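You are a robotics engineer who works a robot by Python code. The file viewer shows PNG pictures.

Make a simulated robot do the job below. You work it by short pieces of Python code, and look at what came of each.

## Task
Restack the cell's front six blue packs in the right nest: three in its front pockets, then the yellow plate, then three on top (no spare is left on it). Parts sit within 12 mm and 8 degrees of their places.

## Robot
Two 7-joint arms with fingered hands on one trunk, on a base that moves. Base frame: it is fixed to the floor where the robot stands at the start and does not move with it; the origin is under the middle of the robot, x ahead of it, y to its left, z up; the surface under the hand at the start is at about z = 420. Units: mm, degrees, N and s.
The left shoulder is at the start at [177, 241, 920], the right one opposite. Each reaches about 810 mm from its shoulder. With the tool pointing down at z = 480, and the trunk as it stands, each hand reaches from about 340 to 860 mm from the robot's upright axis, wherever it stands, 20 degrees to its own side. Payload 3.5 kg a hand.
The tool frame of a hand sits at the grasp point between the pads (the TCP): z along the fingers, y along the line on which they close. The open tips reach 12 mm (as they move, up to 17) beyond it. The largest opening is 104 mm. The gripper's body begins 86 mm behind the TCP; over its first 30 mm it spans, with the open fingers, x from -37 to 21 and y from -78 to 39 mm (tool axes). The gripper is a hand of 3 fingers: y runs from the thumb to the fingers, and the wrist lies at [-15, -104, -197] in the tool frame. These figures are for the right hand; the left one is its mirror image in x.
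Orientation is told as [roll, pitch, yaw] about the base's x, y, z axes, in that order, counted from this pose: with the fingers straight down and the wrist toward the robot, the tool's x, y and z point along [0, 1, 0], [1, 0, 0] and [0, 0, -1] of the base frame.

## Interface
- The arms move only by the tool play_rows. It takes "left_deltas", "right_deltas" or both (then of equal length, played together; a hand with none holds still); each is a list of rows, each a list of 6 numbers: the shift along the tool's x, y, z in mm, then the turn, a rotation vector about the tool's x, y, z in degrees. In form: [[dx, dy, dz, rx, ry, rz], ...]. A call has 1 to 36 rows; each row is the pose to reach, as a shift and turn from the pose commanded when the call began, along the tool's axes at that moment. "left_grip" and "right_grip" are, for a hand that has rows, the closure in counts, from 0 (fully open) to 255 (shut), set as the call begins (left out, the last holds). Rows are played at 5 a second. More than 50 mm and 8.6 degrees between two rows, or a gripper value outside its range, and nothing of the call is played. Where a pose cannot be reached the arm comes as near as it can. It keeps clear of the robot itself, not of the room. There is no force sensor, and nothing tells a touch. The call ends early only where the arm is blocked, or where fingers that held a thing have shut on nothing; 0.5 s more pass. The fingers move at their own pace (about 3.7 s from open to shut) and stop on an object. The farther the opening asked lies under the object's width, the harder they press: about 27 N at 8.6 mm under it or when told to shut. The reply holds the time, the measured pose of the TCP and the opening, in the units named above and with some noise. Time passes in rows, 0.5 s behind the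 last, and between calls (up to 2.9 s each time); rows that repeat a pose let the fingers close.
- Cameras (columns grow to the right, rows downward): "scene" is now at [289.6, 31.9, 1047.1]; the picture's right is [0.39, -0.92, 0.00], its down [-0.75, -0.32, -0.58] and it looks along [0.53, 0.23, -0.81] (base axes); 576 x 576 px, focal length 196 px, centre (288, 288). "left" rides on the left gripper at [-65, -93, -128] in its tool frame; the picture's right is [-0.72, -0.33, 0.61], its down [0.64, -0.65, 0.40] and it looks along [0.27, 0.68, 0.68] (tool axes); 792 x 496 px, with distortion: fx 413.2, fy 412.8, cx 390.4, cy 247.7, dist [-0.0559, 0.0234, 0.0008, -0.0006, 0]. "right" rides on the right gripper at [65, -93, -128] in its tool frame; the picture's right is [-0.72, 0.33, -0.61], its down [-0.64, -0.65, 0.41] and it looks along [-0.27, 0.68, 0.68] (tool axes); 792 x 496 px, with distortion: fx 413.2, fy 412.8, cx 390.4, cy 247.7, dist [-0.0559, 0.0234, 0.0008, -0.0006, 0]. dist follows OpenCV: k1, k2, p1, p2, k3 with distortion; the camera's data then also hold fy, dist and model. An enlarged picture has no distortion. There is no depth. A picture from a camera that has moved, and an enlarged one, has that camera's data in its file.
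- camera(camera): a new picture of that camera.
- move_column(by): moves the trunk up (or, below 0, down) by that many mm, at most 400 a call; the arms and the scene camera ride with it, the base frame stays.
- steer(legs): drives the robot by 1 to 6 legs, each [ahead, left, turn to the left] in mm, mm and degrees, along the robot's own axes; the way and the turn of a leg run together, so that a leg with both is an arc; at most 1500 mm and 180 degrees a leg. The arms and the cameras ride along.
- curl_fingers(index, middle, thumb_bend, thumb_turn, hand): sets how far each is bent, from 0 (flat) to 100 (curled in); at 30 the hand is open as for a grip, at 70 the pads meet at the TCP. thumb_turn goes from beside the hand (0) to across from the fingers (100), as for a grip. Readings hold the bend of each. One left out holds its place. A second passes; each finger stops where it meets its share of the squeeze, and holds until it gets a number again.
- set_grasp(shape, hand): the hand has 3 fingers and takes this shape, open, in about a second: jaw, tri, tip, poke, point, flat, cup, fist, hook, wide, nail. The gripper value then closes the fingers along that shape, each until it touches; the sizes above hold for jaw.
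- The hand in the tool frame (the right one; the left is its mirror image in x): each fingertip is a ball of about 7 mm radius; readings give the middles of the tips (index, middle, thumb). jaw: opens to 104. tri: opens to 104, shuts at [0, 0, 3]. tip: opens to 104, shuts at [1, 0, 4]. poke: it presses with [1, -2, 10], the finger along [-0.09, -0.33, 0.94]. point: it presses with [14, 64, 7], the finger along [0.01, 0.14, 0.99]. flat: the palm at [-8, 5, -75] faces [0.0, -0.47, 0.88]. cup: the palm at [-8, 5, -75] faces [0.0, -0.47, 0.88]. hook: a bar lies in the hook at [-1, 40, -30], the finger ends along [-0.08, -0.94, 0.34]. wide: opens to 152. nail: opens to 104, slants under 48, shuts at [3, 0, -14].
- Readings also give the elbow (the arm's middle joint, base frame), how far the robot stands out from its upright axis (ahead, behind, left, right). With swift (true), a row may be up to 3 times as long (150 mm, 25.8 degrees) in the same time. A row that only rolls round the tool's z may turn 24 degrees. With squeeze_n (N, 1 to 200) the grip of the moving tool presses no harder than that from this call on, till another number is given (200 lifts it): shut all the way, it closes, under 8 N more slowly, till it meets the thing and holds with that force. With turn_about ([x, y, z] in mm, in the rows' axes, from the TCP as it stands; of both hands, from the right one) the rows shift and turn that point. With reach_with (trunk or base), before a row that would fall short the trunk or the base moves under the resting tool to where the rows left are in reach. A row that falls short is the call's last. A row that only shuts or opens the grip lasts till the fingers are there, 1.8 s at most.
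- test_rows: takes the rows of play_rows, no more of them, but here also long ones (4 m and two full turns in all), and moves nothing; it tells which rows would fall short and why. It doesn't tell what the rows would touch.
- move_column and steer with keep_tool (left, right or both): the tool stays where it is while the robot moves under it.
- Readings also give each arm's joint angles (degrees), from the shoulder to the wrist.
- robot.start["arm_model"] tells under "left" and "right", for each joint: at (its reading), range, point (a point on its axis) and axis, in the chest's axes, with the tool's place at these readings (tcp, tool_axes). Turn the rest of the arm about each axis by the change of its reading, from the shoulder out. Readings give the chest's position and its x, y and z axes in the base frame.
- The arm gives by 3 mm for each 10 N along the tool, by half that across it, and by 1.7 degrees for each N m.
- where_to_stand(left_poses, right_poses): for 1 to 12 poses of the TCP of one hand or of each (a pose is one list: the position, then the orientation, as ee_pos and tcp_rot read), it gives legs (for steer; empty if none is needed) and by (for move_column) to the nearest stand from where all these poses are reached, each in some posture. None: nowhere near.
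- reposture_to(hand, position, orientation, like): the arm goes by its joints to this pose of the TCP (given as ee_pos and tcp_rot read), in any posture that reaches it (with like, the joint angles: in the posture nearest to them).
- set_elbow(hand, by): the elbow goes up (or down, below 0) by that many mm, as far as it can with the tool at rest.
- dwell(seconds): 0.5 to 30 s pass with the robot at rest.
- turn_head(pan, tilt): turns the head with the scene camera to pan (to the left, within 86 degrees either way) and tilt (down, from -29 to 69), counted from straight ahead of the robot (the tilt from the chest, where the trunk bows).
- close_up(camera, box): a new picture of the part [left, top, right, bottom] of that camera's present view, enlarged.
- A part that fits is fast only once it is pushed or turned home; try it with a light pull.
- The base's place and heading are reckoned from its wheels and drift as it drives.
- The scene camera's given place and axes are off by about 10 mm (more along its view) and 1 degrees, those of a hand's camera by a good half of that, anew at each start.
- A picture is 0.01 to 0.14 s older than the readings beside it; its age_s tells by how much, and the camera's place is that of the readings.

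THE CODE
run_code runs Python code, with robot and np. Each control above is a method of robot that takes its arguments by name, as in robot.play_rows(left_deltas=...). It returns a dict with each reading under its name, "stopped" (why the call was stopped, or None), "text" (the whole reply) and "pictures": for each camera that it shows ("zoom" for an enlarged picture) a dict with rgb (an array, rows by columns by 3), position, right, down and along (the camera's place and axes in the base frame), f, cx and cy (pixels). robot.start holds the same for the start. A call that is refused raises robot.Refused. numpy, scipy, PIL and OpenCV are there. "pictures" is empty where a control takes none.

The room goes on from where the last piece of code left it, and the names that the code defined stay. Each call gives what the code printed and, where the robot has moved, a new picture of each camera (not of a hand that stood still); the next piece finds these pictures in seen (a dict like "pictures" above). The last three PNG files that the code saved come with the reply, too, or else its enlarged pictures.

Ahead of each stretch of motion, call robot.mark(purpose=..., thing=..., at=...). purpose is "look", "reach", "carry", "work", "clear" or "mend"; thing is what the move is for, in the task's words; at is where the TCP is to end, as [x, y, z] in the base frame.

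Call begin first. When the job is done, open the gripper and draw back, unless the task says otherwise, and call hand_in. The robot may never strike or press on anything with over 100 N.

Request:
begin()

```text
The code runs in /workdir/runs/start0.
time_s: 0.0
left_ee_pos: [327.1, 484.5, 679.0]
left_tcp_rot: [0.0, 0.1, -0.1]
left_width: 103.7
left_shape: jaw
left_bend: [30.0, 30.0, 30.0, 97.0]
left_fingertips: [[-6.3, 58.5, 3.4], [11.2, 60.1, 4.3], [-0.5, -58.7, 1.1]]
left_joint angles: [-37.4, 31.6, 75.5, 137.0, 81.4, -69.7, -11.1]
left_elbow: [-37.7, 422.2, 806.6]
right_ee_pos: [499.7, 36.3, 831.5]
right_tcp_rot: [0.0, 0.1, 0.1]
right_width: 103.4
right_shape: jaw
right_bend: [30.0, 30.0, 30.0, 97.0]
right_fingertips: [[5.4, 57.8, 2.7], [-11.2, 58.5, 4.5], [0.0, -59.4, 1.7]]
right_joint angles: [136.1, 7.3, -84.3, 115.8, -104.0, 100.3, -73.7]
right_elbow: [461.3, -251.5, 1026.2]
trunk travel left (down, up): [-23.0, 732.0]
robot x, y, heading: [-1.9, -0.6, -0.0]
stands out: [575.0, 240.0, 542.0, 313.0]
chest position: [159.4, 0.2, 928.7]
chest axes: [[0.8968, 0.0, -0.4425], [0.0, 1.0, 0.0], [0.4425, 0.0, 0.8968]]
head pan, tilt: [23.1, 54.5]
at 0 s; pictures: scene, right, left
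```

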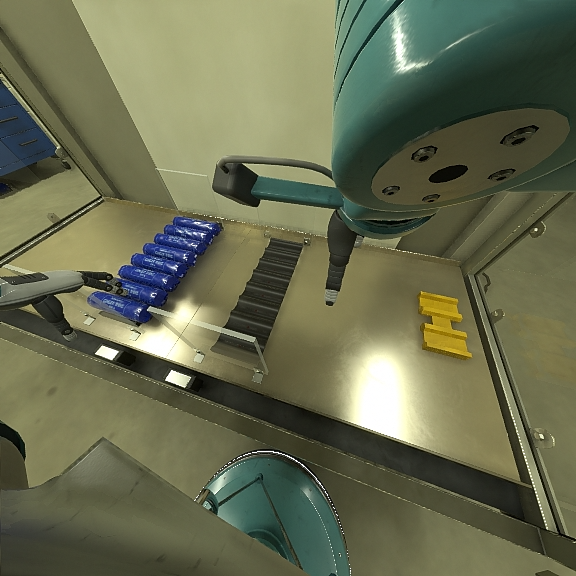

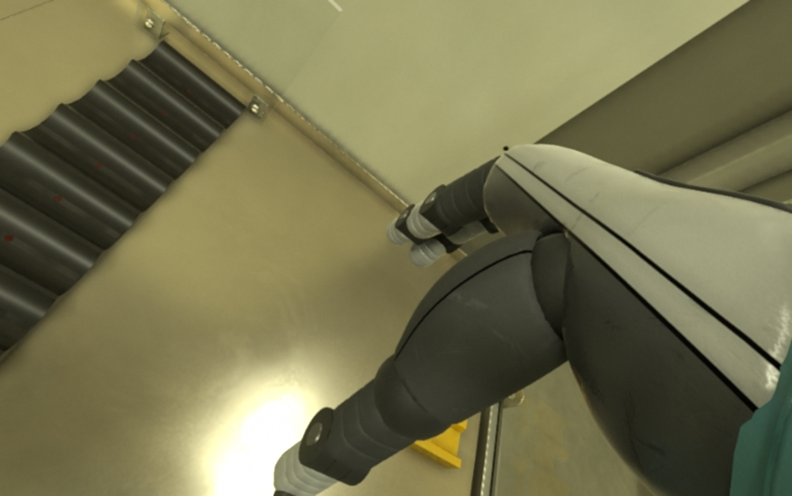

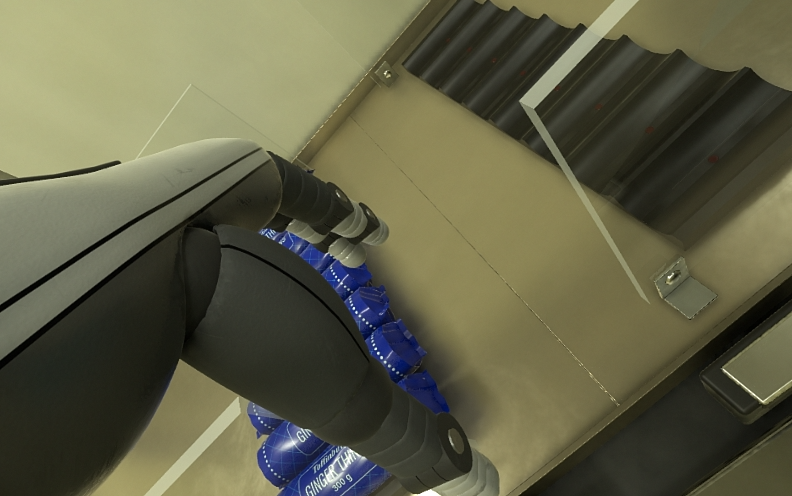

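```python
import json
print(robot.start.keys())
print(robot.start['text'])
print(json.dumps(robot.start['arm_model'],default=lambda o: np.asarray(o).tolist()))
for k,p in robot.start['pictures'].items():
    print(k,{a:(b if a!='rgb' else b.shape) for a,b in p.items()})
from PIL import Image
def sv(p,name):
    Image.fromarray(np.asarray(p['rgb']).astype('uint8')).save(name)
z1=robot.close_up(camera='scene',box=[60,190,260,390])['pictures']['zoom']; sv(z1,'z1.png')
z2=robot.close_up(camera='scene',box=[170,210,350,390])['pictures']['zoom']; sv(z2,'z2.png')
z3=robot.close_up(camera='scene',box=[395,275,495,375])['pictures']['zoom']; sv(z3,'z3.png')
print({a:(b if a!='rgb' else b.shape) for a,b in z1.items()})
```

```text
dict_keys(['stopped', 'text', 'time_s', 'left_ee_pos', 'left_tcp_rot', 'left_width', 'left_shape', 'left_bend', 'left_fingertips', 'left_joint angles', 'left_elbow', 'right_ee_pos', 'right_tcp_rot', 'right_width', 'right_shape', 'right_bend', 'right_fingertips', 'right_joint angles', 'right_elbow', 'trunk travel left (down, up)', 'robot x, y, heading', 'stands out', 'chest position', 'chest axes', 'head pan, tilt', 'pictures', 'arm_model'])
time_s: 0.0
left_ee_pos: [327.1, 484.5, 679.0]
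left_tcp_rot: [0.0, 0.1, -0.1]
left_width: 103.7
left_shape: jaw
left_bend: [30.0, 30.0, 30.0, 97.0]
left_fingertips: [[-6.3, 58.5, 3.4], [11.2, 60.1, 4.3], [-0.5, -58.7, 1.1]]
left_joint angles: [-37.4, 31.6, 75.5, 137.0, 81.4, -69.7, -11.1]
left_elbow: [-37.7, 422.2, 806.6]
right_ee_pos: [499.7, 36.3, 831.5]
right_tcp_rot: [0.0, 0.1, 0.1]
right_width: 103.4
right_shape: jaw
right_bend: [30.0, 30.0, 30.0, 97.0]
right_fingertips: [[5.4, 57.8, 2.7], [-11.2, 58.5, 4.5], [0.0, -59.4, 1.7]]
right_joint angles: [136.1, 7.3, -84.3, 115.8, -104.0, 100.3, -73.7]
right_elbow: [461.3, -251.5, 1026.2]
trunk travel left (down, up): [-23.0, 732.0]
robot x, y, heading: [-1.9, -0.6, -0.0]
stands out: [575.0, 240.0, 542.0, 313.0]
chest position: [159.4, 0.2, 928.7]
chest axes: [[0.8968, 0.0, -0.4425], [0.0, 1.0, 0.0], [0.4425, 0.0, 0.8968]]
head pan, tilt: [23.1, 54.5]
{"left": {"at": [-37.37, 31.57, 75.53, 136.96, 81.4, -69.74, -11.09], "range": [[-66.0, 170.0], [-23.0, 147.0], [-147.0, 147.0], [2.0, 144.0], [-164.0, 164.0], [-115.0, 115.0], [-172.0, 172.0]], "point": [[20.0, 173.5, 0.0], [20.0, 240.5, 0.0], [-26.8, 287.9, -61.3], [-121.4, 422.1, -197.0], [-56.5, 465.8, -145.6], [80.5, 499.9, -19.5], [129.6, 499.9, -44.2]], "axis": [[0.0, -1.0, 0.0], [0.7948, 0.0, -0.6069], [0.5171, -0.5236, 0.6771], [0.6902, -0.2128, -0.6916], [-0.7234, -0.1803, -0.6665], [0.0863, -0.9813, 0.1719], [-0.8932, 0.0002, 0.4498]], "slides": [false, false, false, false, false, false, false], "tcp": [261.5, 484.8, -150.1], "tool_axes": [[0.0002, 1.0, -0.0001], [0.8967, -0.0001, 0.4426], [0.4426, -0.0002, -0.8967]]}, "right": {"at": [136.07, 7.34, -84.28, 115.8, -104.02, 100.26, -73.69], "range": [[-66.0, 170.0], [-23.0, 147.0], [-147.0, 147.0], [2.0, 144.0], [-164.0, 164.0], [-115.0, 115.0], [-172.0, 172.0]],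 "point": [[20.0, -173.5, 0.0], [20.0, -240.5, 0.0], [82.3, -252.1, 64.6], [228.0, -250.7, 220.0], [220.6, -157.6, 225.7], [166.8, 21.2, 194.3], [215.9, 21.2, 169.5]], "axis": [[0.0, -1.0, 0.0], [0.7202, 0.0, -0.6938], [0.6881, -0.1278, 0.7143], [-0.7254, -0.0988, 0.6811], [-0.2846, 0.9441, -0.1662], [-0.4323, -0.2812, -0.8568], [0.8926, 0.0011, -0.4508]], "slides": [false, false, false, false, false, false, false], "tcp": [347.6, 36.5, 63.4], "tool_axes": [[-0.0011, 1.0, 0.0003], [0.8972, 0.0009, 0.4416], [0.4416, 0.0007, -0.8972]]}}
scene {'position': array([ 289.6,   31.9, 1047.1]), 'right': array([ 0.3921, -0.9199,  0.    ]), 'down': array([-0.749 , -0.3193, -0.5806]), 'along': array([ 0.5341,  0.2277, -0.8142]), 'f': 196.1, 'cx': 288.0, 'cy': 288.0, 'age_s': 0.031, 'rgb': (576, 576, 3)}
right {'position': array([406.2, 100.7, 959.9]), 'right': array([ 0.3281, -0.7191,  0.6125]), 'down': array([-0.6522, -0.6415, -0.4038]), 'along': array([ 0.6833, -0.2668, -0.6796]), 'f': 413.2, 'cx': 390.4, 'cy': 247.7, 'fy': 412.8, 'dist': array([-0.0559,  0.0234,  0.0008, -0.0006,  0.    ]), 'model': 'radial', 'age_s': 0.051, 'rgb': (496, 792, 3)}
left {'position': array([235.1, 420. , 806.8]), 'right': array([-0.3264, -0.7188, -0.6138]), 'down': array([-0.6525,  0.6411, -0.4038]), 'along': array([ 0.6838,  0.2687, -0.6783]), 'f': 413.2, 'cx': 390.4, 'cy': 247.7, 'fy': 412.8, 'dist': array([-0.0559,  0.0234,  0.0008, -0.0006,  0.    ]), 'model': 'radial', 'age_s': 0.044, 'rgb': (496, 792, 3)}
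{'position': array([ 289.6,   31.9, 1047.1]), 'right': array([ 0.3921, -0.9199,  0.    ]), 'down': array([-0.749 , -0.3193, -0.5806]), 'along': array([ 0.5341,  0.2277, -0.8142]), 'f': 564.8, 'cx': 656.6, 'cy': 282.2, 'age_s': 0.031, 'rgb': (576, 576, 3)}
at 0 s; pictures: z1.png, z2.png, z3.png
```

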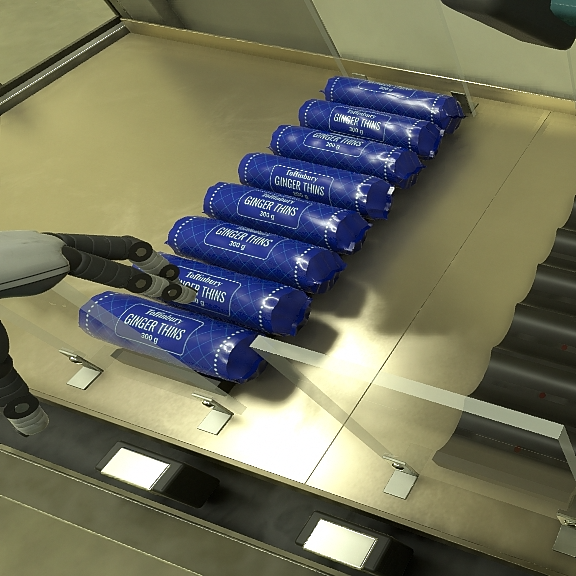

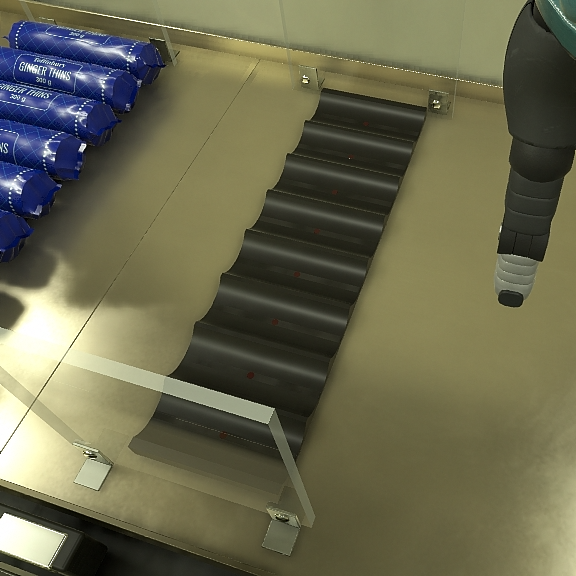

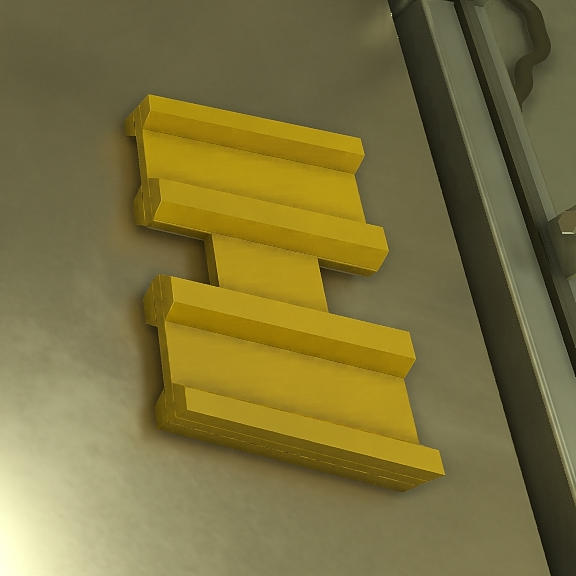

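```python
import cv2
from PIL import ImageDraw
def ray(p,u,v):
    if 'dist' in p and p.get('dist') is not None and np.any(p['dist']):
        K=np.array([[p['f'],0,p['cx']],[0,p.get('fy',p['f']),p['cy']],[0,0,1]])
        x,y=cv2.undistortPoints(np.array([[[u,v]]],float),K,np.array(p['dist'],float))[0,0]
    else:
        x=(u-p['cx'])/p['f']; y=(v-p['cy'])/p.get('fy',p['f'])
    d=np.array(p['right'])*x+np.array(p['down'])*y+np.array(p['along'])
    return np.array(p['position'],float),d/np.linalg.norm(d)
def onz(p,u,v,z):
    o,d=ray(p,u,v); return o+d*(z-o[2])/d[2]
def proj(p,P):
    P=np.asarray(P,float); Q=P-np.array(p['position'])
    zc=Q@np.array(p['along']); x=Q@np.array(p['right'])/zc; y=Q@np.array(p['down'])/zc
    if 'dist' in p and p.get('dist') is not None and np.any(p['dist']):
        k1,k2,p1,p2,k3=p['dist']; r2=x*x+y*y; f=1+k1*r2+k2*r2*r2+k3*r2**3
        x,y=x*f+2*p1*x*y+p2*(r2+2*x*x), y*f+p1*(r2+2*y*y)+2*p2*x*y
    return np.stack([x*p['f']+p['cx'],y*p.get('fy',p['f'])+p['cy']],-1)
def tri(obs):
    A=np.zeros((3,3));b=np.zeros(3)
    for p,u,v in obs:
        o,d=ray(p,u,v); M=np.eye(3)-np.outer(d,d); A+=M;b+=M@o
    X=np.linalg.solve(A,b)
    res=[np.linalg.norm(np.cross(X-ray(p,u,v)[0],ray(p,u,v)[1])) for p,u,v in obs]
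    return X.round(1),np.round(res,1)
def zoom(cam,box,name=None):
    p=robot.close_up(camera=cam,box=[int(b) for b in box])['pictures']['zoom']
    if name: sv(p,name)
    return p
def ortho(pics,z,xr,yr,s,name,grid=50):
    xs=np.arange(xr[1],xr[0],-1/s); ys=np.arange(yr[1],yr[0],-1/s)
    X,Y=np.meshgrid(xs,ys,indexing='ij'); P=np.stack([X,Y,np.full_like(X,z)],-1)
    out=np.zeros(X.shape+(3,),'uint8')
    for p in pics:
        uv=proj(p,P).astype('float32'); im=np.asarray(p['rgb']).astype('uint8')
        w=cv2.remap(im,uv[...,0],uv[...,1],cv2.INTER_LINEAR)
        m=(uv[...,0]>=0)&(uv[...,1]>=0)&(uv[...,0]<im.shape[1]-1)&(uv[...,1]<im.shape[0]-1)&((P-p['position'])@p['along']>0)
        out[m]=w[m]
    I=Image.fromarray(out); D=ImageDraw.Draw(I,'RGBA')
    if grid:
        for x in range(int(np.ceil(xr[0]/grid))*grid,xr[1],grid):
            r=(xr[1]-x)*s; D.line([(0,r),(I.width,r)],fill=(255,0,0,70)); D.text((2,r),str(x),fill=(255,255,255,255))
        for y in range(int(np.ceil(yr[0]/grid))*grid,yr[1],grid):
            c=(yr[1]-y)*s; D.line([(c,0),(c,I.height)],fill=(255,0,0,70)); D.text((c+2,2),str(y),fill=(255,255,255,255))
    I.save(name)
S0=robot.start['pictures']['scene'];L0=robot.start['pictures']['left'];R0=robot.start['pictures']['right']
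tiles=[S0]
for u in range(40,520,90):
    for v in range(150,460,90):
        tiles.append(zoom('scene',[u,v,u+100,v+100]))
ortho(tiles,420,(200,1050),(-450,900),1.0,'top.png')
print(robot.camera(camera='scene')['text'])
```

```text
Traceback (most recent call last):
  File "code2", line 52, in <module>
    tiles.append(zoom('scene',[u,v,u+100,v+100]))
                 ~~~~^^^^^^^^^^^^^^^^^^^^^^^^^^^
  File "code2", line 29, in zoom
    p=robot.close_up(camera=cam,box=[int(b) for b in box])['pictures']['zoom']
      ~~~~~~~~~~~~~~^^^^^^^^^^^^^^^^^^^^^^^^^^^^^^^^^^^^^^
Refused: 590 is not a number from 0 to 576
at 0 s; pictures: 022_zoom.png, 023_zoom.png, 024_zoom.png
```

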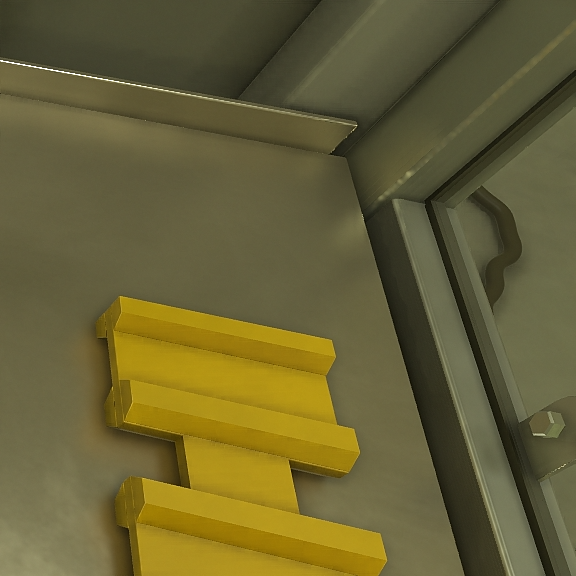

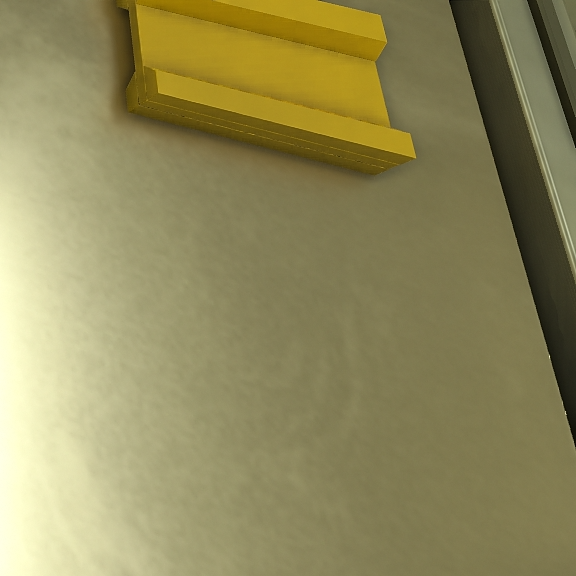

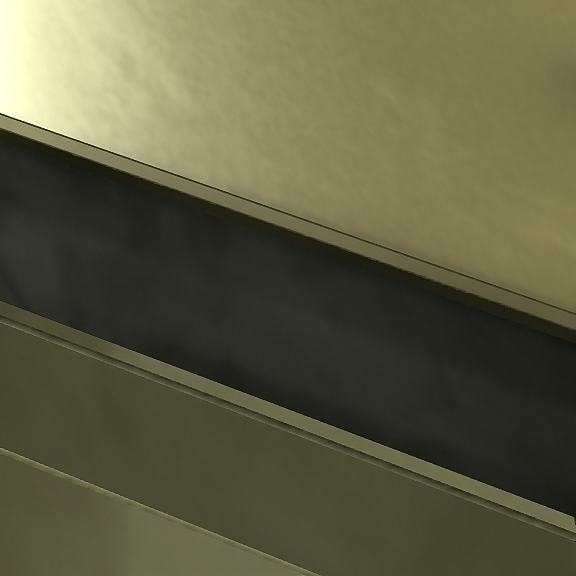

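```python
ortho(tiles,420,(150,1100),(-550,1000),0.9,'top.png')
ortho([L0],420,(250,1000),(0,700),1.3,'topL.png')
ortho([R0],420,(250,1000),(-400,400),1.3,'topR.png')
```

```text
at 0 s; pictures: top.png, topL.png, topR.png
```

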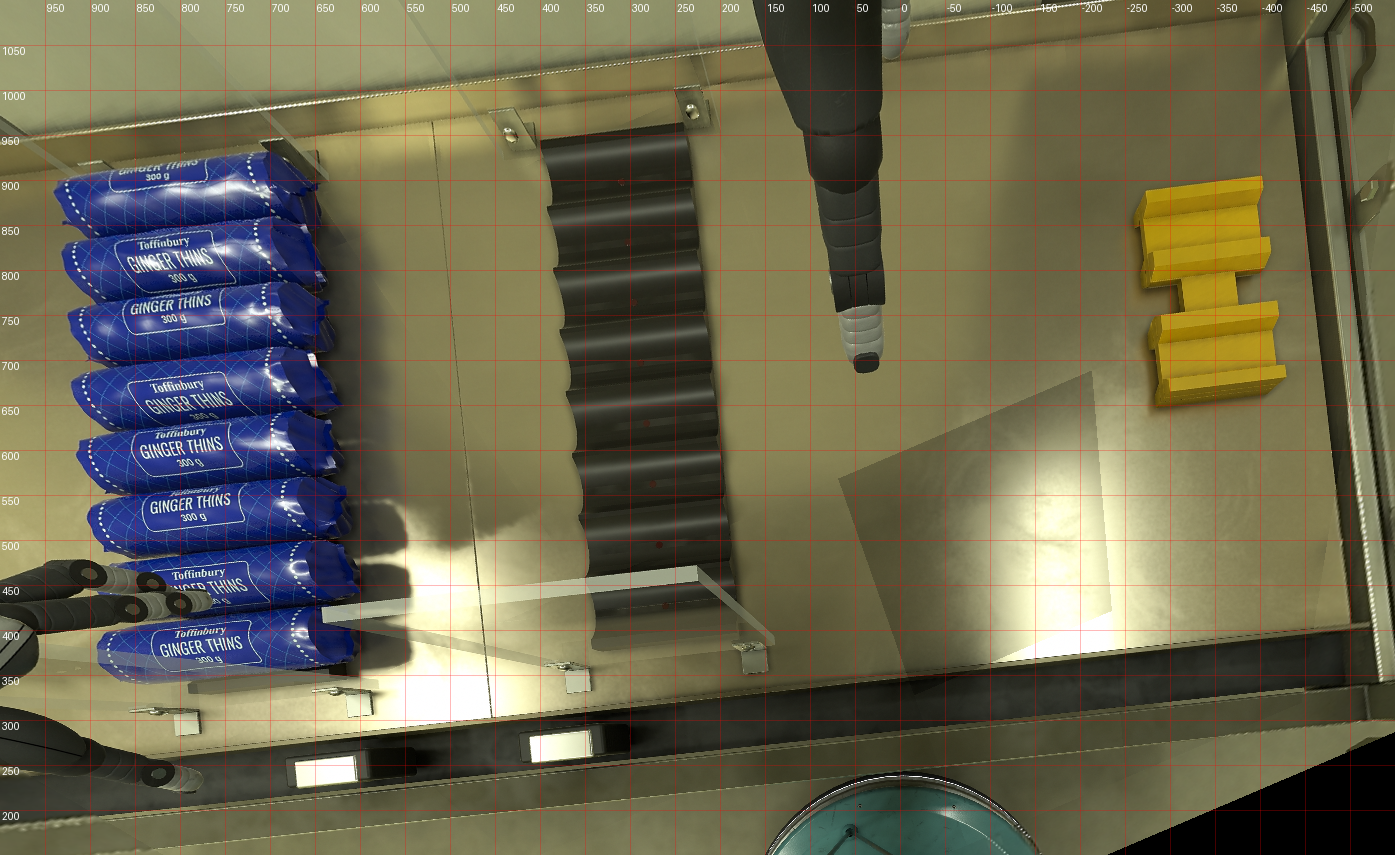

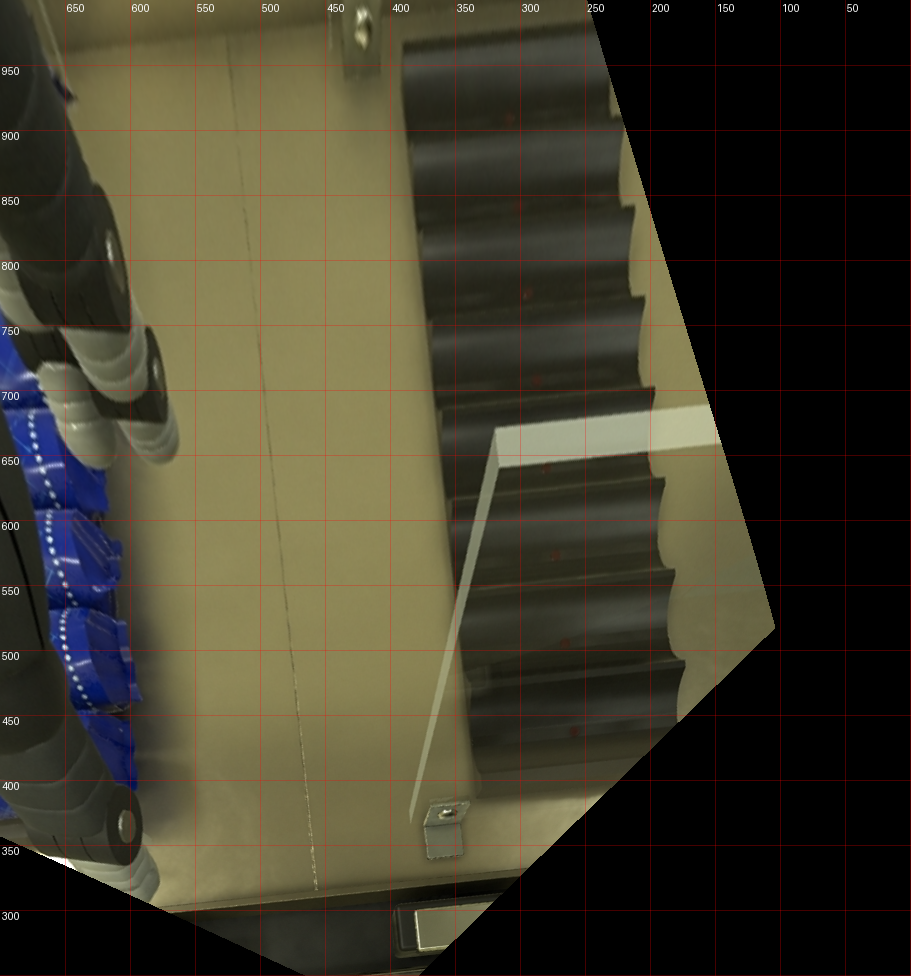

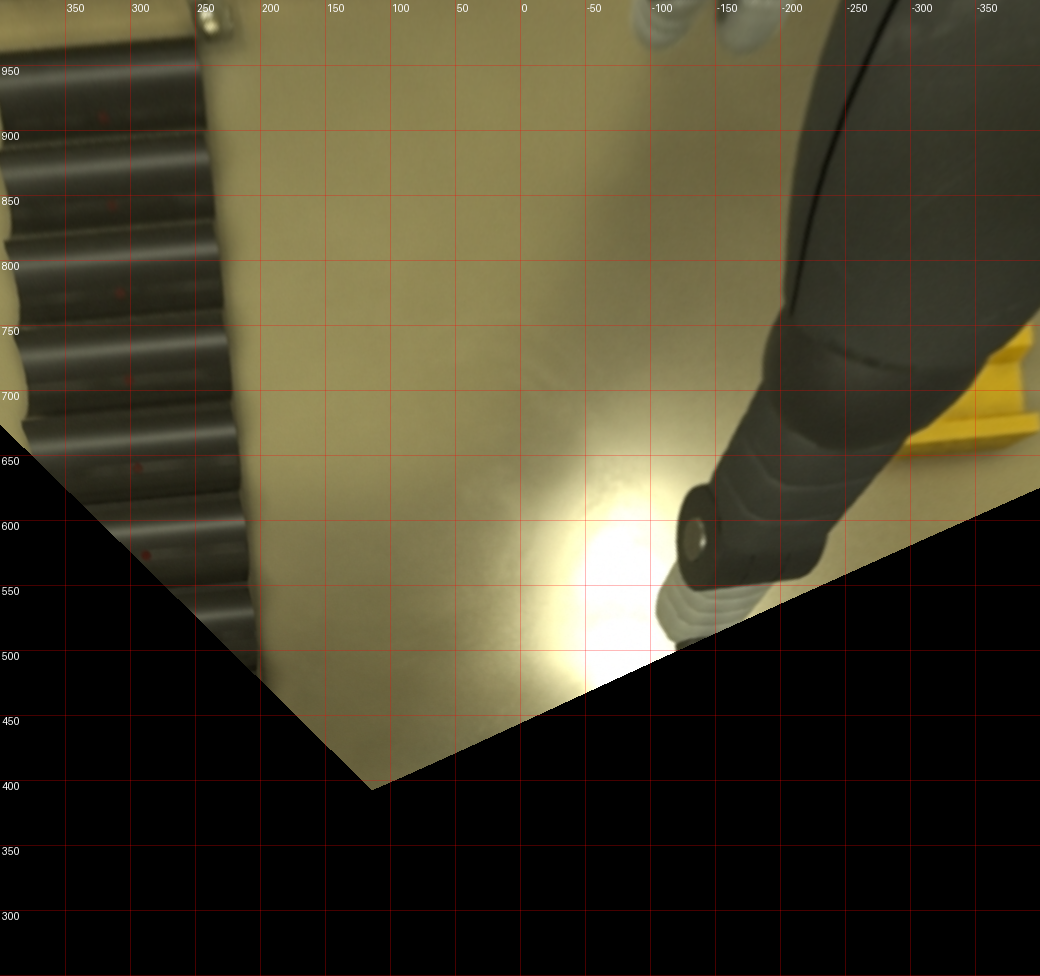

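```python
a=zoom('scene',[80,260,176,356],'a.png')
b=zoom('left',[290,230,490,430],'b.png')
c=zoom('left',[130,350,400,496],'c.png')
for p in (a,b,c): print({k:(v if k!='rgb' else v.shape) for k,v in p.items()})
```

```text
{'position': array([ 289.6,   31.9, 1047.1]), 'right': array([ 0.3921, -0.9199,  0.    ]), 'down': array([-0.749 , -0.3193, -0.5806]), 'along': array([ 0.5341,  0.2277, -0.8142]), 'f': 1176.7, 'cx': 1248.0, 'cy': 168.0, 'age_s': 0.031, 'rgb': (576, 576, 3)}
{'position': array([235.1, 420. , 806.8]), 'right': array([-0.3264, -0.7188, -0.6138]), 'down': array([-0.6525,  0.6411, -0.4038]), 'along': array([ 0.6838,  0.2687, -0.6783]), 'f': 1016.5, 'cx': 396.6, 'cy': 43.7, 'age_s': 0.044, 'rgb': (498, 792, 3)}
{'position': array([235.1, 420. , 806.8]), 'right': array([-0.3264, -0.7188, -0.6138]), 'down': array([-0.6525,  0.6411, -0.4038]), 'along': array([ 0.6838,  0.2687, -0.6783]), 'f': 1179.1, 'cx': 763.8, 'cy': -257.6, 'age_s': 0.044, 'rgb': (498, 792, 3)}
at 0 s; pictures: a.png, b.png, c.png
```

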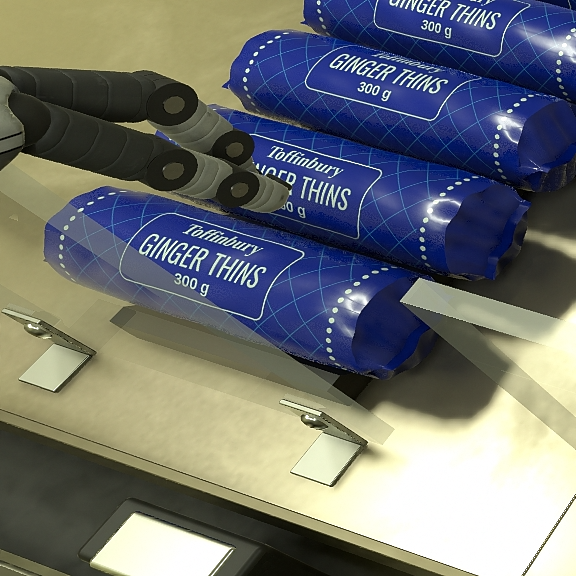

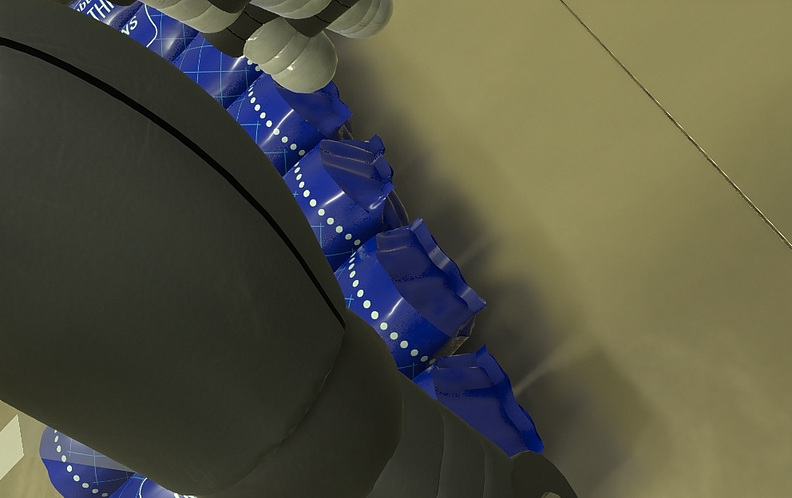

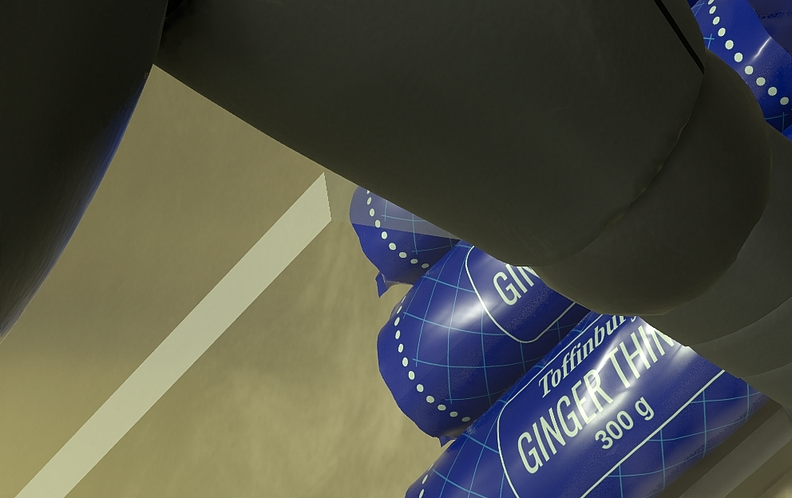

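```python
d=zoom('left',[490,60,790,340],'d.png')
e=zoom('scene',[185,295,281,391],'e.png')
f=zoom('right',[0,140,200,370],'f.png')
for p in (d,e,f): print({k:(v if k!='rgb' else v.shape) for k,v in p.items()})
```

```text
{'position': array([235.1, 420. , 806.8]), 'right': array([-0.3264, -0.7188, -0.6138]), 'down': array([-0.6525,  0.6411, -0.4038]), 'along': array([ 0.6838,  0.2687, -0.6783]), 'f': 709.0, 'cx': 69.6, 'cy': 334.7, 'age_s': 0.044, 'rgb': (498, 792, 3)}
{'position': array([ 289.6,   31.9, 1047.1]), 'right': array([ 0.3921, -0.9199,  0.    ]), 'down': array([-0.749 , -0.3193, -0.5806]), 'along': array([ 0.5341,  0.2277, -0.8142]), 'f': 1176.7, 'cx': 618.0, 'cy': -42.0, 'age_s': 0.031, 'rgb': (576, 576, 3)}
{'position': array([406.2, 100.7, 959.9]), 'right': array([ 0.3281, -0.7191,  0.6125]), 'down': array([-0.6522, -0.6415, -0.4038]), 'along': array([ 0.6833, -0.2668, -0.6796]), 'f': 866.2, 'cx': 882.4, 'cy': 234.1, 'age_s': 0.051, 'rgb': (498, 792, 3)}
at 0 s; pictures: d.png, e.png, f.png
```

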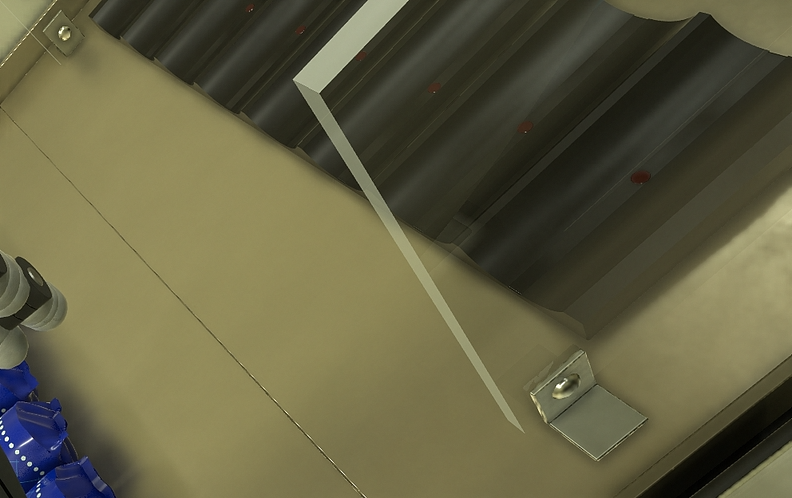

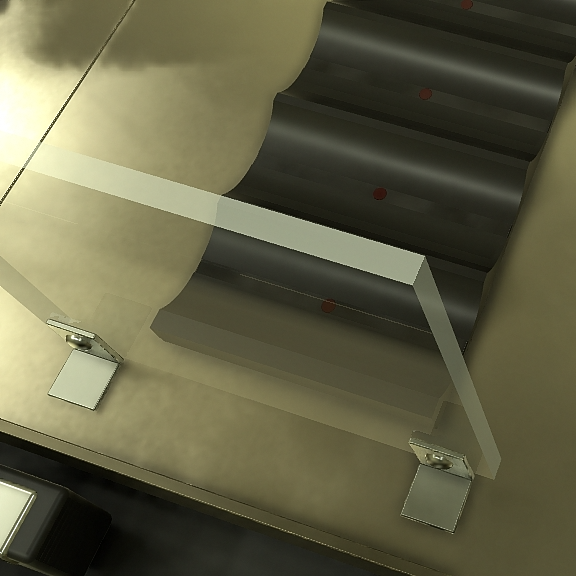

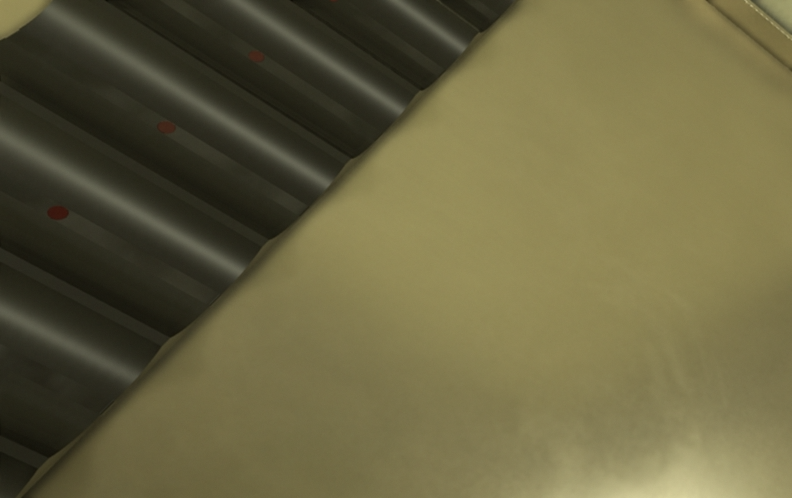

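```python
print('dot1',tri([(e,328,306),(d,640.5,177.5)]))
print('dot2',tri([(e,379.5,193.5),(d,525,127.5)]))
print('dot3',tri([(e,425,94),(d,435,88)]),tri([(f,58,213),(d,435,88)]),tri([(e,425,94),(f,58,213),(d,435,88)]))
print('dot4',tri([(e,467,4),(d,361,57)]),tri([(f,167,127),(d,361,57)]))
print('dot5',tri([(f,257,57),(d,300,31)]))
print('wall TL far',tri([(a,414,278),(d,293,79)]))
print('wall TL near',tri([(a,401,302),(d,319,93)]))
print('bracket L corner', tri([(e,48,395),(d,598,461)]),tri([(e,94,409),(d,648,419)]))
print('wall BL',onz(d,524,433,420),onz(d,512,421,420))
print('wall BR',onz(e,500,458,420),onz(e,494,479,420))
for z in (640,660,680): print(z,'wall TR',onz(e,425,256,z),onz(e,414,286,z),'left wall',onz(c,324,173,z),onz(c,331,219,z),onz(c,15,497,z),onz(c,66,497,z))
g=zoom('left',[350,0,550,130],'g.png')
h=zoom('right',[100,0,300,160],'h.png')
i_=zoom('scene',[235,205,331,301],'i.png')
```

```text
dot1 (array([429.4, 260.4, 426.5]), array([4.1, 4.1]))
dot2 (array([496.3, 267.6, 426.2]), array([3.5, 3.5]))
dot3 (array([562.5, 274.5, 426.1]), array([3., 3.])) (array([565. , 279.7, 433. ]), array([4.6, 4.6])) (array([564.5, 277.5, 428.4]), array([7.1, 8.3, 1.5]))
dot4 (array([630.5, 281.7, 424.3]), array([2.7, 2.7])) (array([631.8, 286.6, 431.3]), array([4.4, 4.4]))
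dot5 (array([698.4, 293.4, 429.9]), array([3.8, 3.8]))
wall TL far (array([368.7, 387.8, 685.6]), array([2., 2.]))
wall TL near (array([360.2, 386.4, 684.1]), array([2.5, 2.5]))
bracket L corner (array([333.9, 370.2, 422.4]), array([4.5, 4.5])) (array([337.2, 343.5, 423.1]), array([4.2, 4.2]))
wall BL [366.8639794 384.6376474 420.       ] [374.67878684 384.54725779 420.        ]
wall BR [393.93891361 140.82278434 420.        ] [383.93453731 139.17928703 420.        ]
640 wall TR [408.22863201 157.98821169 640.        ] [396.93598382 156.26735757 640.        ] left wall [393.63768836 635.46198983 640.        ] [381.23222566 634.2946664  640.        ] [379.50649055 766.294863   640.        ] [368.714872   741.22018079 640.        ]
660 wall TR [402.40064714 151.79375275 660.        ] [391.66278393 150.15744071 660.        ] left wall [374.62837321 609.62721887 660.        ] [363.71037606 608.59986228 660.        ] [362.19156363 724.77269717 660.        ] [352.69390413 702.70457158 660.        ]
680 wall TR [396.57266227 145.59929381 680.        ] [386.38958404 144.04752386 680.        ] left wall [355.61905806 583.7924479  680.        ] [346.18852646 582.90505815 680.        ] [344.8766367  683.25053135 680.        ] [336.67293627 664.18896237 680.        ]
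at 0 s; pictures: g.png, h.png, i.png
```

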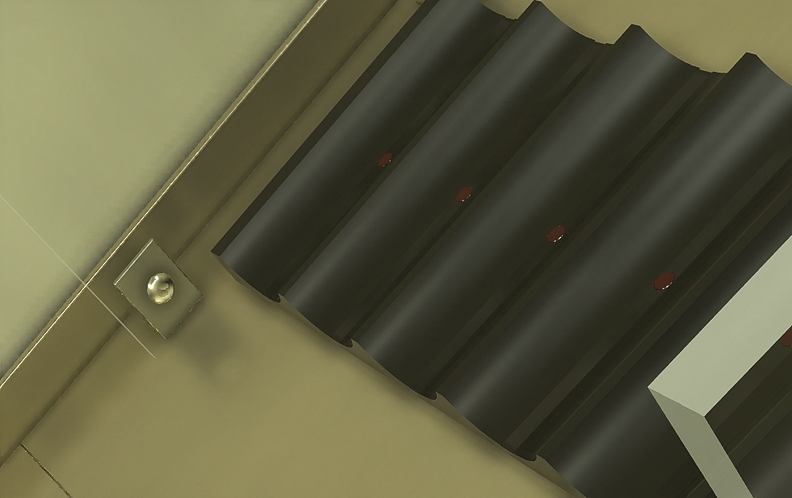

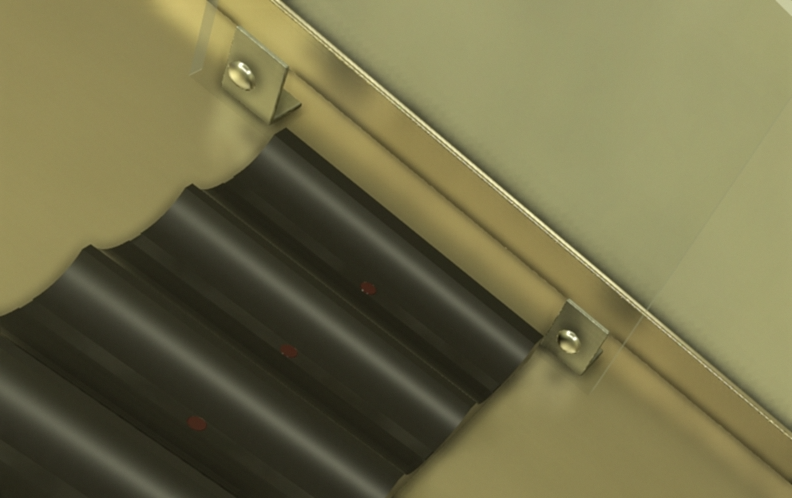

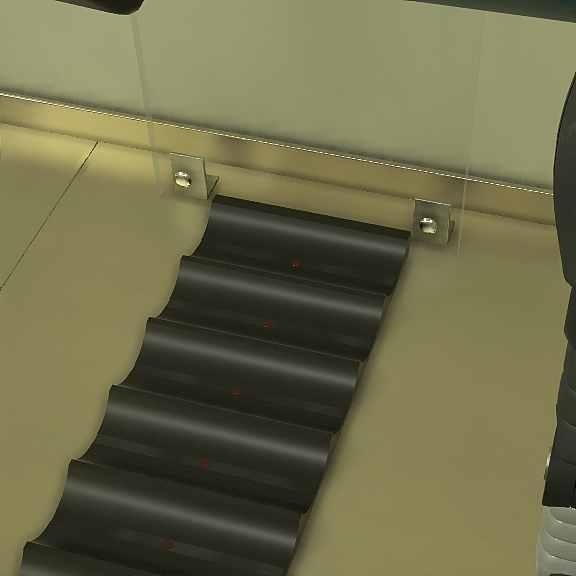

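```python
from scipy.spatial.transform import Rotation as Rot
from scipy.optimize import least_squares
CAL={'scene':np.zeros(6),'left':np.zeros(6),'right':np.zeros(6)}
def cor(p,cam,c=None):
    c=CAL[cam] if c is None else c
    M=np.stack([p['right'],p['down'],p['along']],1)
    M2=M@Rot.from_rotvec(np.radians(c[3:])).as_matrix()
    q=dict(p); q['position']=np.array(p['position'])+M@c[:3]; q['right'],q['down'],q['along']=M2.T
    return q
OBS={
'd1':[('scene',e,328,306),('left',d,640.5,177.5)],
'd2':[('scene',e,379.5,193.5),('left',d,525,127.5)],
'd3':[('scene',e,425,94),('left',d,435,88),('right',f,58,213)],
'd4':[('scene',i_,166.5,544.5),('left',d,361,57),('right',f,167,127)],
'd5':[('scene',i_,203,464),('left',g,664.5,280.5),('right',f,257,57)],
'd6':[('scene',i_,236.5,390.5),('left',g,556,234),('right',h,197,423.5)],
'd7':[('scene',i_,267,324),('left',g,464,194),('right',h,288,352)],
'd8':[('scene',i_,295.5,262.5),('left',g,385,160),('right',h,368,289)],
'wTLf':[('scene',a,414,278),('left',g,648,388)],
'wTLn':[('scene',a,401,302),('left',g,704,416)],
'br1':[('scene',e,48,395),('left',d,598,461)],
'br2':[('scene',e,94,409),('left',d,648,419)],
'bb1':[('scene',i_,170,153),('left',g,114,283),('right',h,237,28)],
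'bb2':[('scene',i_,203,158),('left',g,153,240),('right',h,287,67)],
'bb3':[('scene',i_,415,200),('right',h,567,300)],
'bb4':[('scene',i_,450,205),('right',h,608,333)],
'n9L':[('scene',i_,216,195),('left',g,212,252),('right',h,286,128)],
'n9R':[('scene',i_,411,231),('right',h,541,338)],
'n8L':[('scene',i_,183,255),('right',h,192,184)],
'n7L':[('scene',i_,150,317),('right',h,91,245)],
}
def bundle(OBS,zprior={},fixed={},verbose=True):
    names=list(OBS); cams=['scene','left','right']
    X0=np.array([tri([(cor(p,c),u,v) for c,p,u,v in OBS[n]])[0] if n not in fixed else fixed[n][0] for n in names])
    def res(x):
        C={c:x[6*k:6*k+6] for k,c in enumerate(cams)}; X=x[18:].reshape(-1,3); r=[]
        for n,P in zip(names,X):
            for c,p,u,v in OBS[n]:
                r+=list((proj(cor(p,c,C[c]),P)-[u,v])/p['f']/0.0013)
            if n in zprior: r.append((P[2]-zprior[n][0])/zprior[n][1])
            if n in fixed: r+=list((P-fixed[n][0])/fixed[n][1])
        ds=[X[names.index(f'd{k}')][2] for k in range(1,9)]
        r+=list((np.array(ds)-np.mean(ds))/0.2)
        r+=list(C['scene']/[6,6,10,.6,.6,.6])+list(C['left']/[3.5,3.5,5,.35,.35,.35])+list(C['right']/[3.5,3.5,5,.35,.35,.35])
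        return np.array(r)
    s=least_squares(res,np.r_[np.concatenate([CAL[c] for c in cams]),X0.ravel()])
    for k,c in enumerate(cams): CAL[c]=s.x[6*k:6*k+6]
    X=dict(zip(names,s.x[18:].reshape(-1,3)))
    if verbose:
        print('cost',s.cost,len(s.fun)); print({c:CAL[c].round(2) for c in cams})
        for n in names: print(n,X[n].round(1),[ (proj(cor(p,c),X[n])-[u,v]).round(1).tolist() for c,p,u,v in OBS[n]])
    return X
X=bundle(OBS,zprior={'br1':(423,5),'br2':(423,5)})
j=zoom('scene',[105,225,201,321],'j.png')
k_=zoom('scene',[140,200,236,296],'k.png')
```

```text
cost 8.232376696170435 126
{'scene': array([ 0.65, -0.79, 11.86,  0.48, -0.33,  0.43]), 'left': array([-1.86,  0.94,  1.66,  0.19, -0.14,  0.19]), 'right': array([ 1.26,  2.53, -1.13,  0.02,  0.15, -0.56])}
d1 [434.5 264.7 428. ] [[0.4, -0.4], [0.1, 0.2]]
d2 [500.8 271.6 428. ] [[0.0, 0.2], [-0.1, -0.0]]
d3 [566.6 278.4 428. ] [[-0.0, 0.5], [-0.4, 0.2], [0.2, 0.4]]
d4 [633.1 285.4 427.9] [[-0.5, 0.0], [-0.2, -0.6], [-0.3, 0.1]]
d5 [699.  291.8 428. ] [[0.4, -0.0], [0.7, 0.4], [-0.0, -0.4]]
d6 [765.1 298.9 428. ] [[0.3, -0.2], [0.2, 0.2], [-0.1, -0.1]]
d7 [830.7 305.6 428. ] [[0.3, -0.2], [0.8, 0.4], [-0.0, -0.5]]
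d8 [897.  312.4 428. ] [[0.1, -0.2], [0.3, -0.5], [-0.3, -0.3]]
wTLf [376.2 390.1 682.4] [[0.1, 0.8], [-0.4, -0.2]]
wTLn [367.8 388.6 681.2] [[-0.1, -0.8], [0.4, 0.2]]
br1 [340.2 374.6 423.3] [[0.1, -0.4], [0.1, 0.1]]
br2 [343.2 347.9 424.1] [[0.0, 0.5], [-0.1, -0.1]]
bb1 [940.5 435.7 460.8] [[0.6, -0.7], [1.1, 0.2], [-0.4, -0.4]]
bb2 [944.8 409.9 460. ] [[0.2, -0.0], [-1.1, -0.2], [-0.3, 0.7]]
bb3 [968.5 244.8 453.4] [[0.2, -0.2], [-0.2, 0.1]]
bb4 [960.5 215.4 463.9] [[-0.1, 0.2], [0.2, -0.1]]
n9L [930.5 393.6 441. ] [[0.2, -0.8], [-0.7, -0.1], [-0.5, 0.9]]
n9R [937.8 237.7 448.7] [[-1.4, 1.6], [1.6, -0.7]]
n8L [862.6 388.4 437.9] [[-0.1, 0.0], [0.1, 0.0]]
n7L [793.8 379.7 440.9] [[-0.5, -0.0], [0.2, 0.1]]
at 0 s; pictures: j.png, k.png
```

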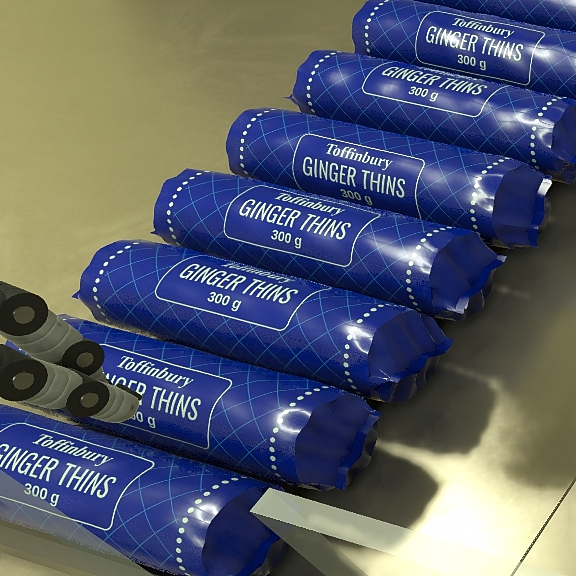

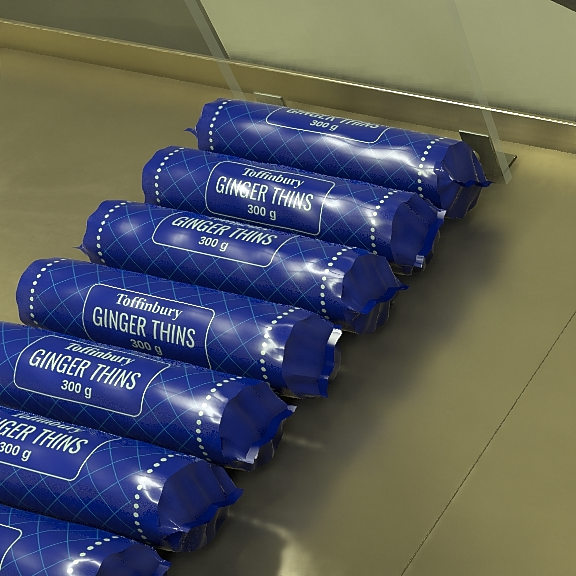

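```python
YAW=5.89; ORG=np.array([434.5,264.7,0.])
def Rz(a): return Rot.from_euler('z',a,degrees=True).as_matrix()
def c2b(P): return np.asarray(P,float)@Rz(YAW).T+ORG
def b2c(P): return (np.asarray(P,float)-ORG)@Rz(YAW)
def cray(p,cam,u,v):
    o,dd=ray(cor(p,cam),u,v); return b2c(o),dd@Rz(YAW)
def con(p,cam,u,v,ax,val):
    o,dd=cray(p,cam,u,v); return (o+dd*(val-o[ax])/dd[ax]).round(1)
def ang(p,cam,u,v):
    o,dd=cray(p,cam,u,v); return np.degrees(np.arctan2(dd[0],-dd[2]))
print(cray(a,'scene',0,0)[0],cray(c,'left',0,0)[0])
def bluemask(p):
    im=np.asarray(p['rgb']).astype(int); return (im[...,2]-im[...,0]>8)&(im[...,2]-im[...,1]>8)
m=bluemask(a)
for col in range(70,340,25):
    rows=np.where(m[:,col])[0]; print(col,rows.max(),round(ang(a,'scene',col,rows.max()+.5),2))
for col in range(90,160,10):
    rows=np.where(m[175:,col])[0]+175; print(col,rows.min(),round(ang(a,'scene',col,rows.min()-.5),2))
m=bluemask(k_)
for col in range(220,460,25):
    rows=np.where(m[:,col])[0]; print(col,rows.min(),round(ang(k_,'scene',col,rows.min()-.5),2))
print('left nest corners',con(a,'scene',108,322,2,422),con(a,'scene',352,401,2,422))
print('right nest corners',con(e,'scene',164,342,2,422),con(e,'scene',434,418,2,422),con(e,'scene',150,327,2,441))
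print('left brackets',con(a,'scene',19,380,2,423.5),con(a,'scene',52,391,2,423.5),con(a,'scene',290,473,2,423.5),con(a,'scene',330,486,2,423.5))
print('right brackets',con(e,'scene',48,395,2,423.5),con(e,'scene',94,409,2,423.5),con(e,'scene',401,515,2,423.5),con(e,'scene',453,533,2,423.5))
print('wall',b2c(X['wTLf']),b2c(X['wTLn']),con(e,'scene',425,256,2,682),con(e,'scene',500,458,2,422),con(c,'left',324,173,2,682),con(a,'scene',394,430,2,422))
```

```text
[-160.63452904 -215.09522862 1037.90170022] [-181.04162669  177.2054726   806.43681531]
70 270 13.13
95 281 12.99
120 291 12.89
145 301 12.79
170 308 12.84
195 313 12.98
220 319 13.08
245 329 12.98
270 342 12.74
295 355 12.51
320 363 12.51
90 191 17.53
100 187 17.9
110 187 18.05
120 190 18.05
130 192 18.11
140 194 18.16
150 194 18.32
220 99 48.91
245 101 49.05
270 105 49.1
295 113 48.94
320 118 48.93
345 121 49.03
370 126 49.02
395 128 49.16
420 133 49.16
445 138 49.15
left nest corners [-38.4 539.5 422. ] [-38.  362.2 422. ]
right nest corners [-41.2  76.5 422. ] [-35.6 -73.9 422. ] [-40.1  78.3 441. ]
left brackets [-83.4 555.5 423.5] [-83.3 531.1 423.5] [-83.4 362.7 423.5] [-83.  336.2 423.5]
right brackets [-82.8 118.8 423.5] [-82.   92.5 423.5] [-82.3 -76.1 423.5] [ -82.3 -103.   423.5]
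wall [-45.1275784  130.70446989 682.4091847 ] [-53.60964987 130.11696402 681.15595819] [ -43.4 -112.   682. ] [ -43.8 -112.4  422. ] [-45.1 325.8 682. ] [-45.7 326.8 422. ]
at 0 s; pictures: none, as the robot has not moved
```

```python
pl=zoom('scene',[410,285,486,361])
Image.fromarray(pl['rgb'].astype('uint8')).resize((1152,1152),Image.LANCZOS).save('pl.png')
pr=zoom('right',[395,405,495,480],'pr.png')
bs=zoom('scene',[130,330,376,576],'bs.png')
print('pocket edge',[con(e,'scene',u,v,1,78).tolist() for u,v in [(150,327),(157,313),(180,298),(194,278),(208,240),(219,197),(240,184),(258,158),(270,125),(277,94),(296,80),(312,52),(326,3)]])
```

```text
pocket edge [[-40.3, 78.0, 441.7], [-32.9, 78.0, 442.3], [-18.8, 78.0, 426.8], [-5.9, 78.0, 423.2], [13.7, 78.0, 430.1], [33.8, 78.0, 443.3], [49.4, 78.0, 427.9], [68.7, 78.0, 423.2], [87.3, 78.0, 429.8], [102.2, 78.0, 440.9], [120.0, 78.0, 427.6], [141.2, 78.0, 426.4], [168.2, 78.0, 441.3]]
at 0 s; pictures: pl.png, pr.png, bs.png
```

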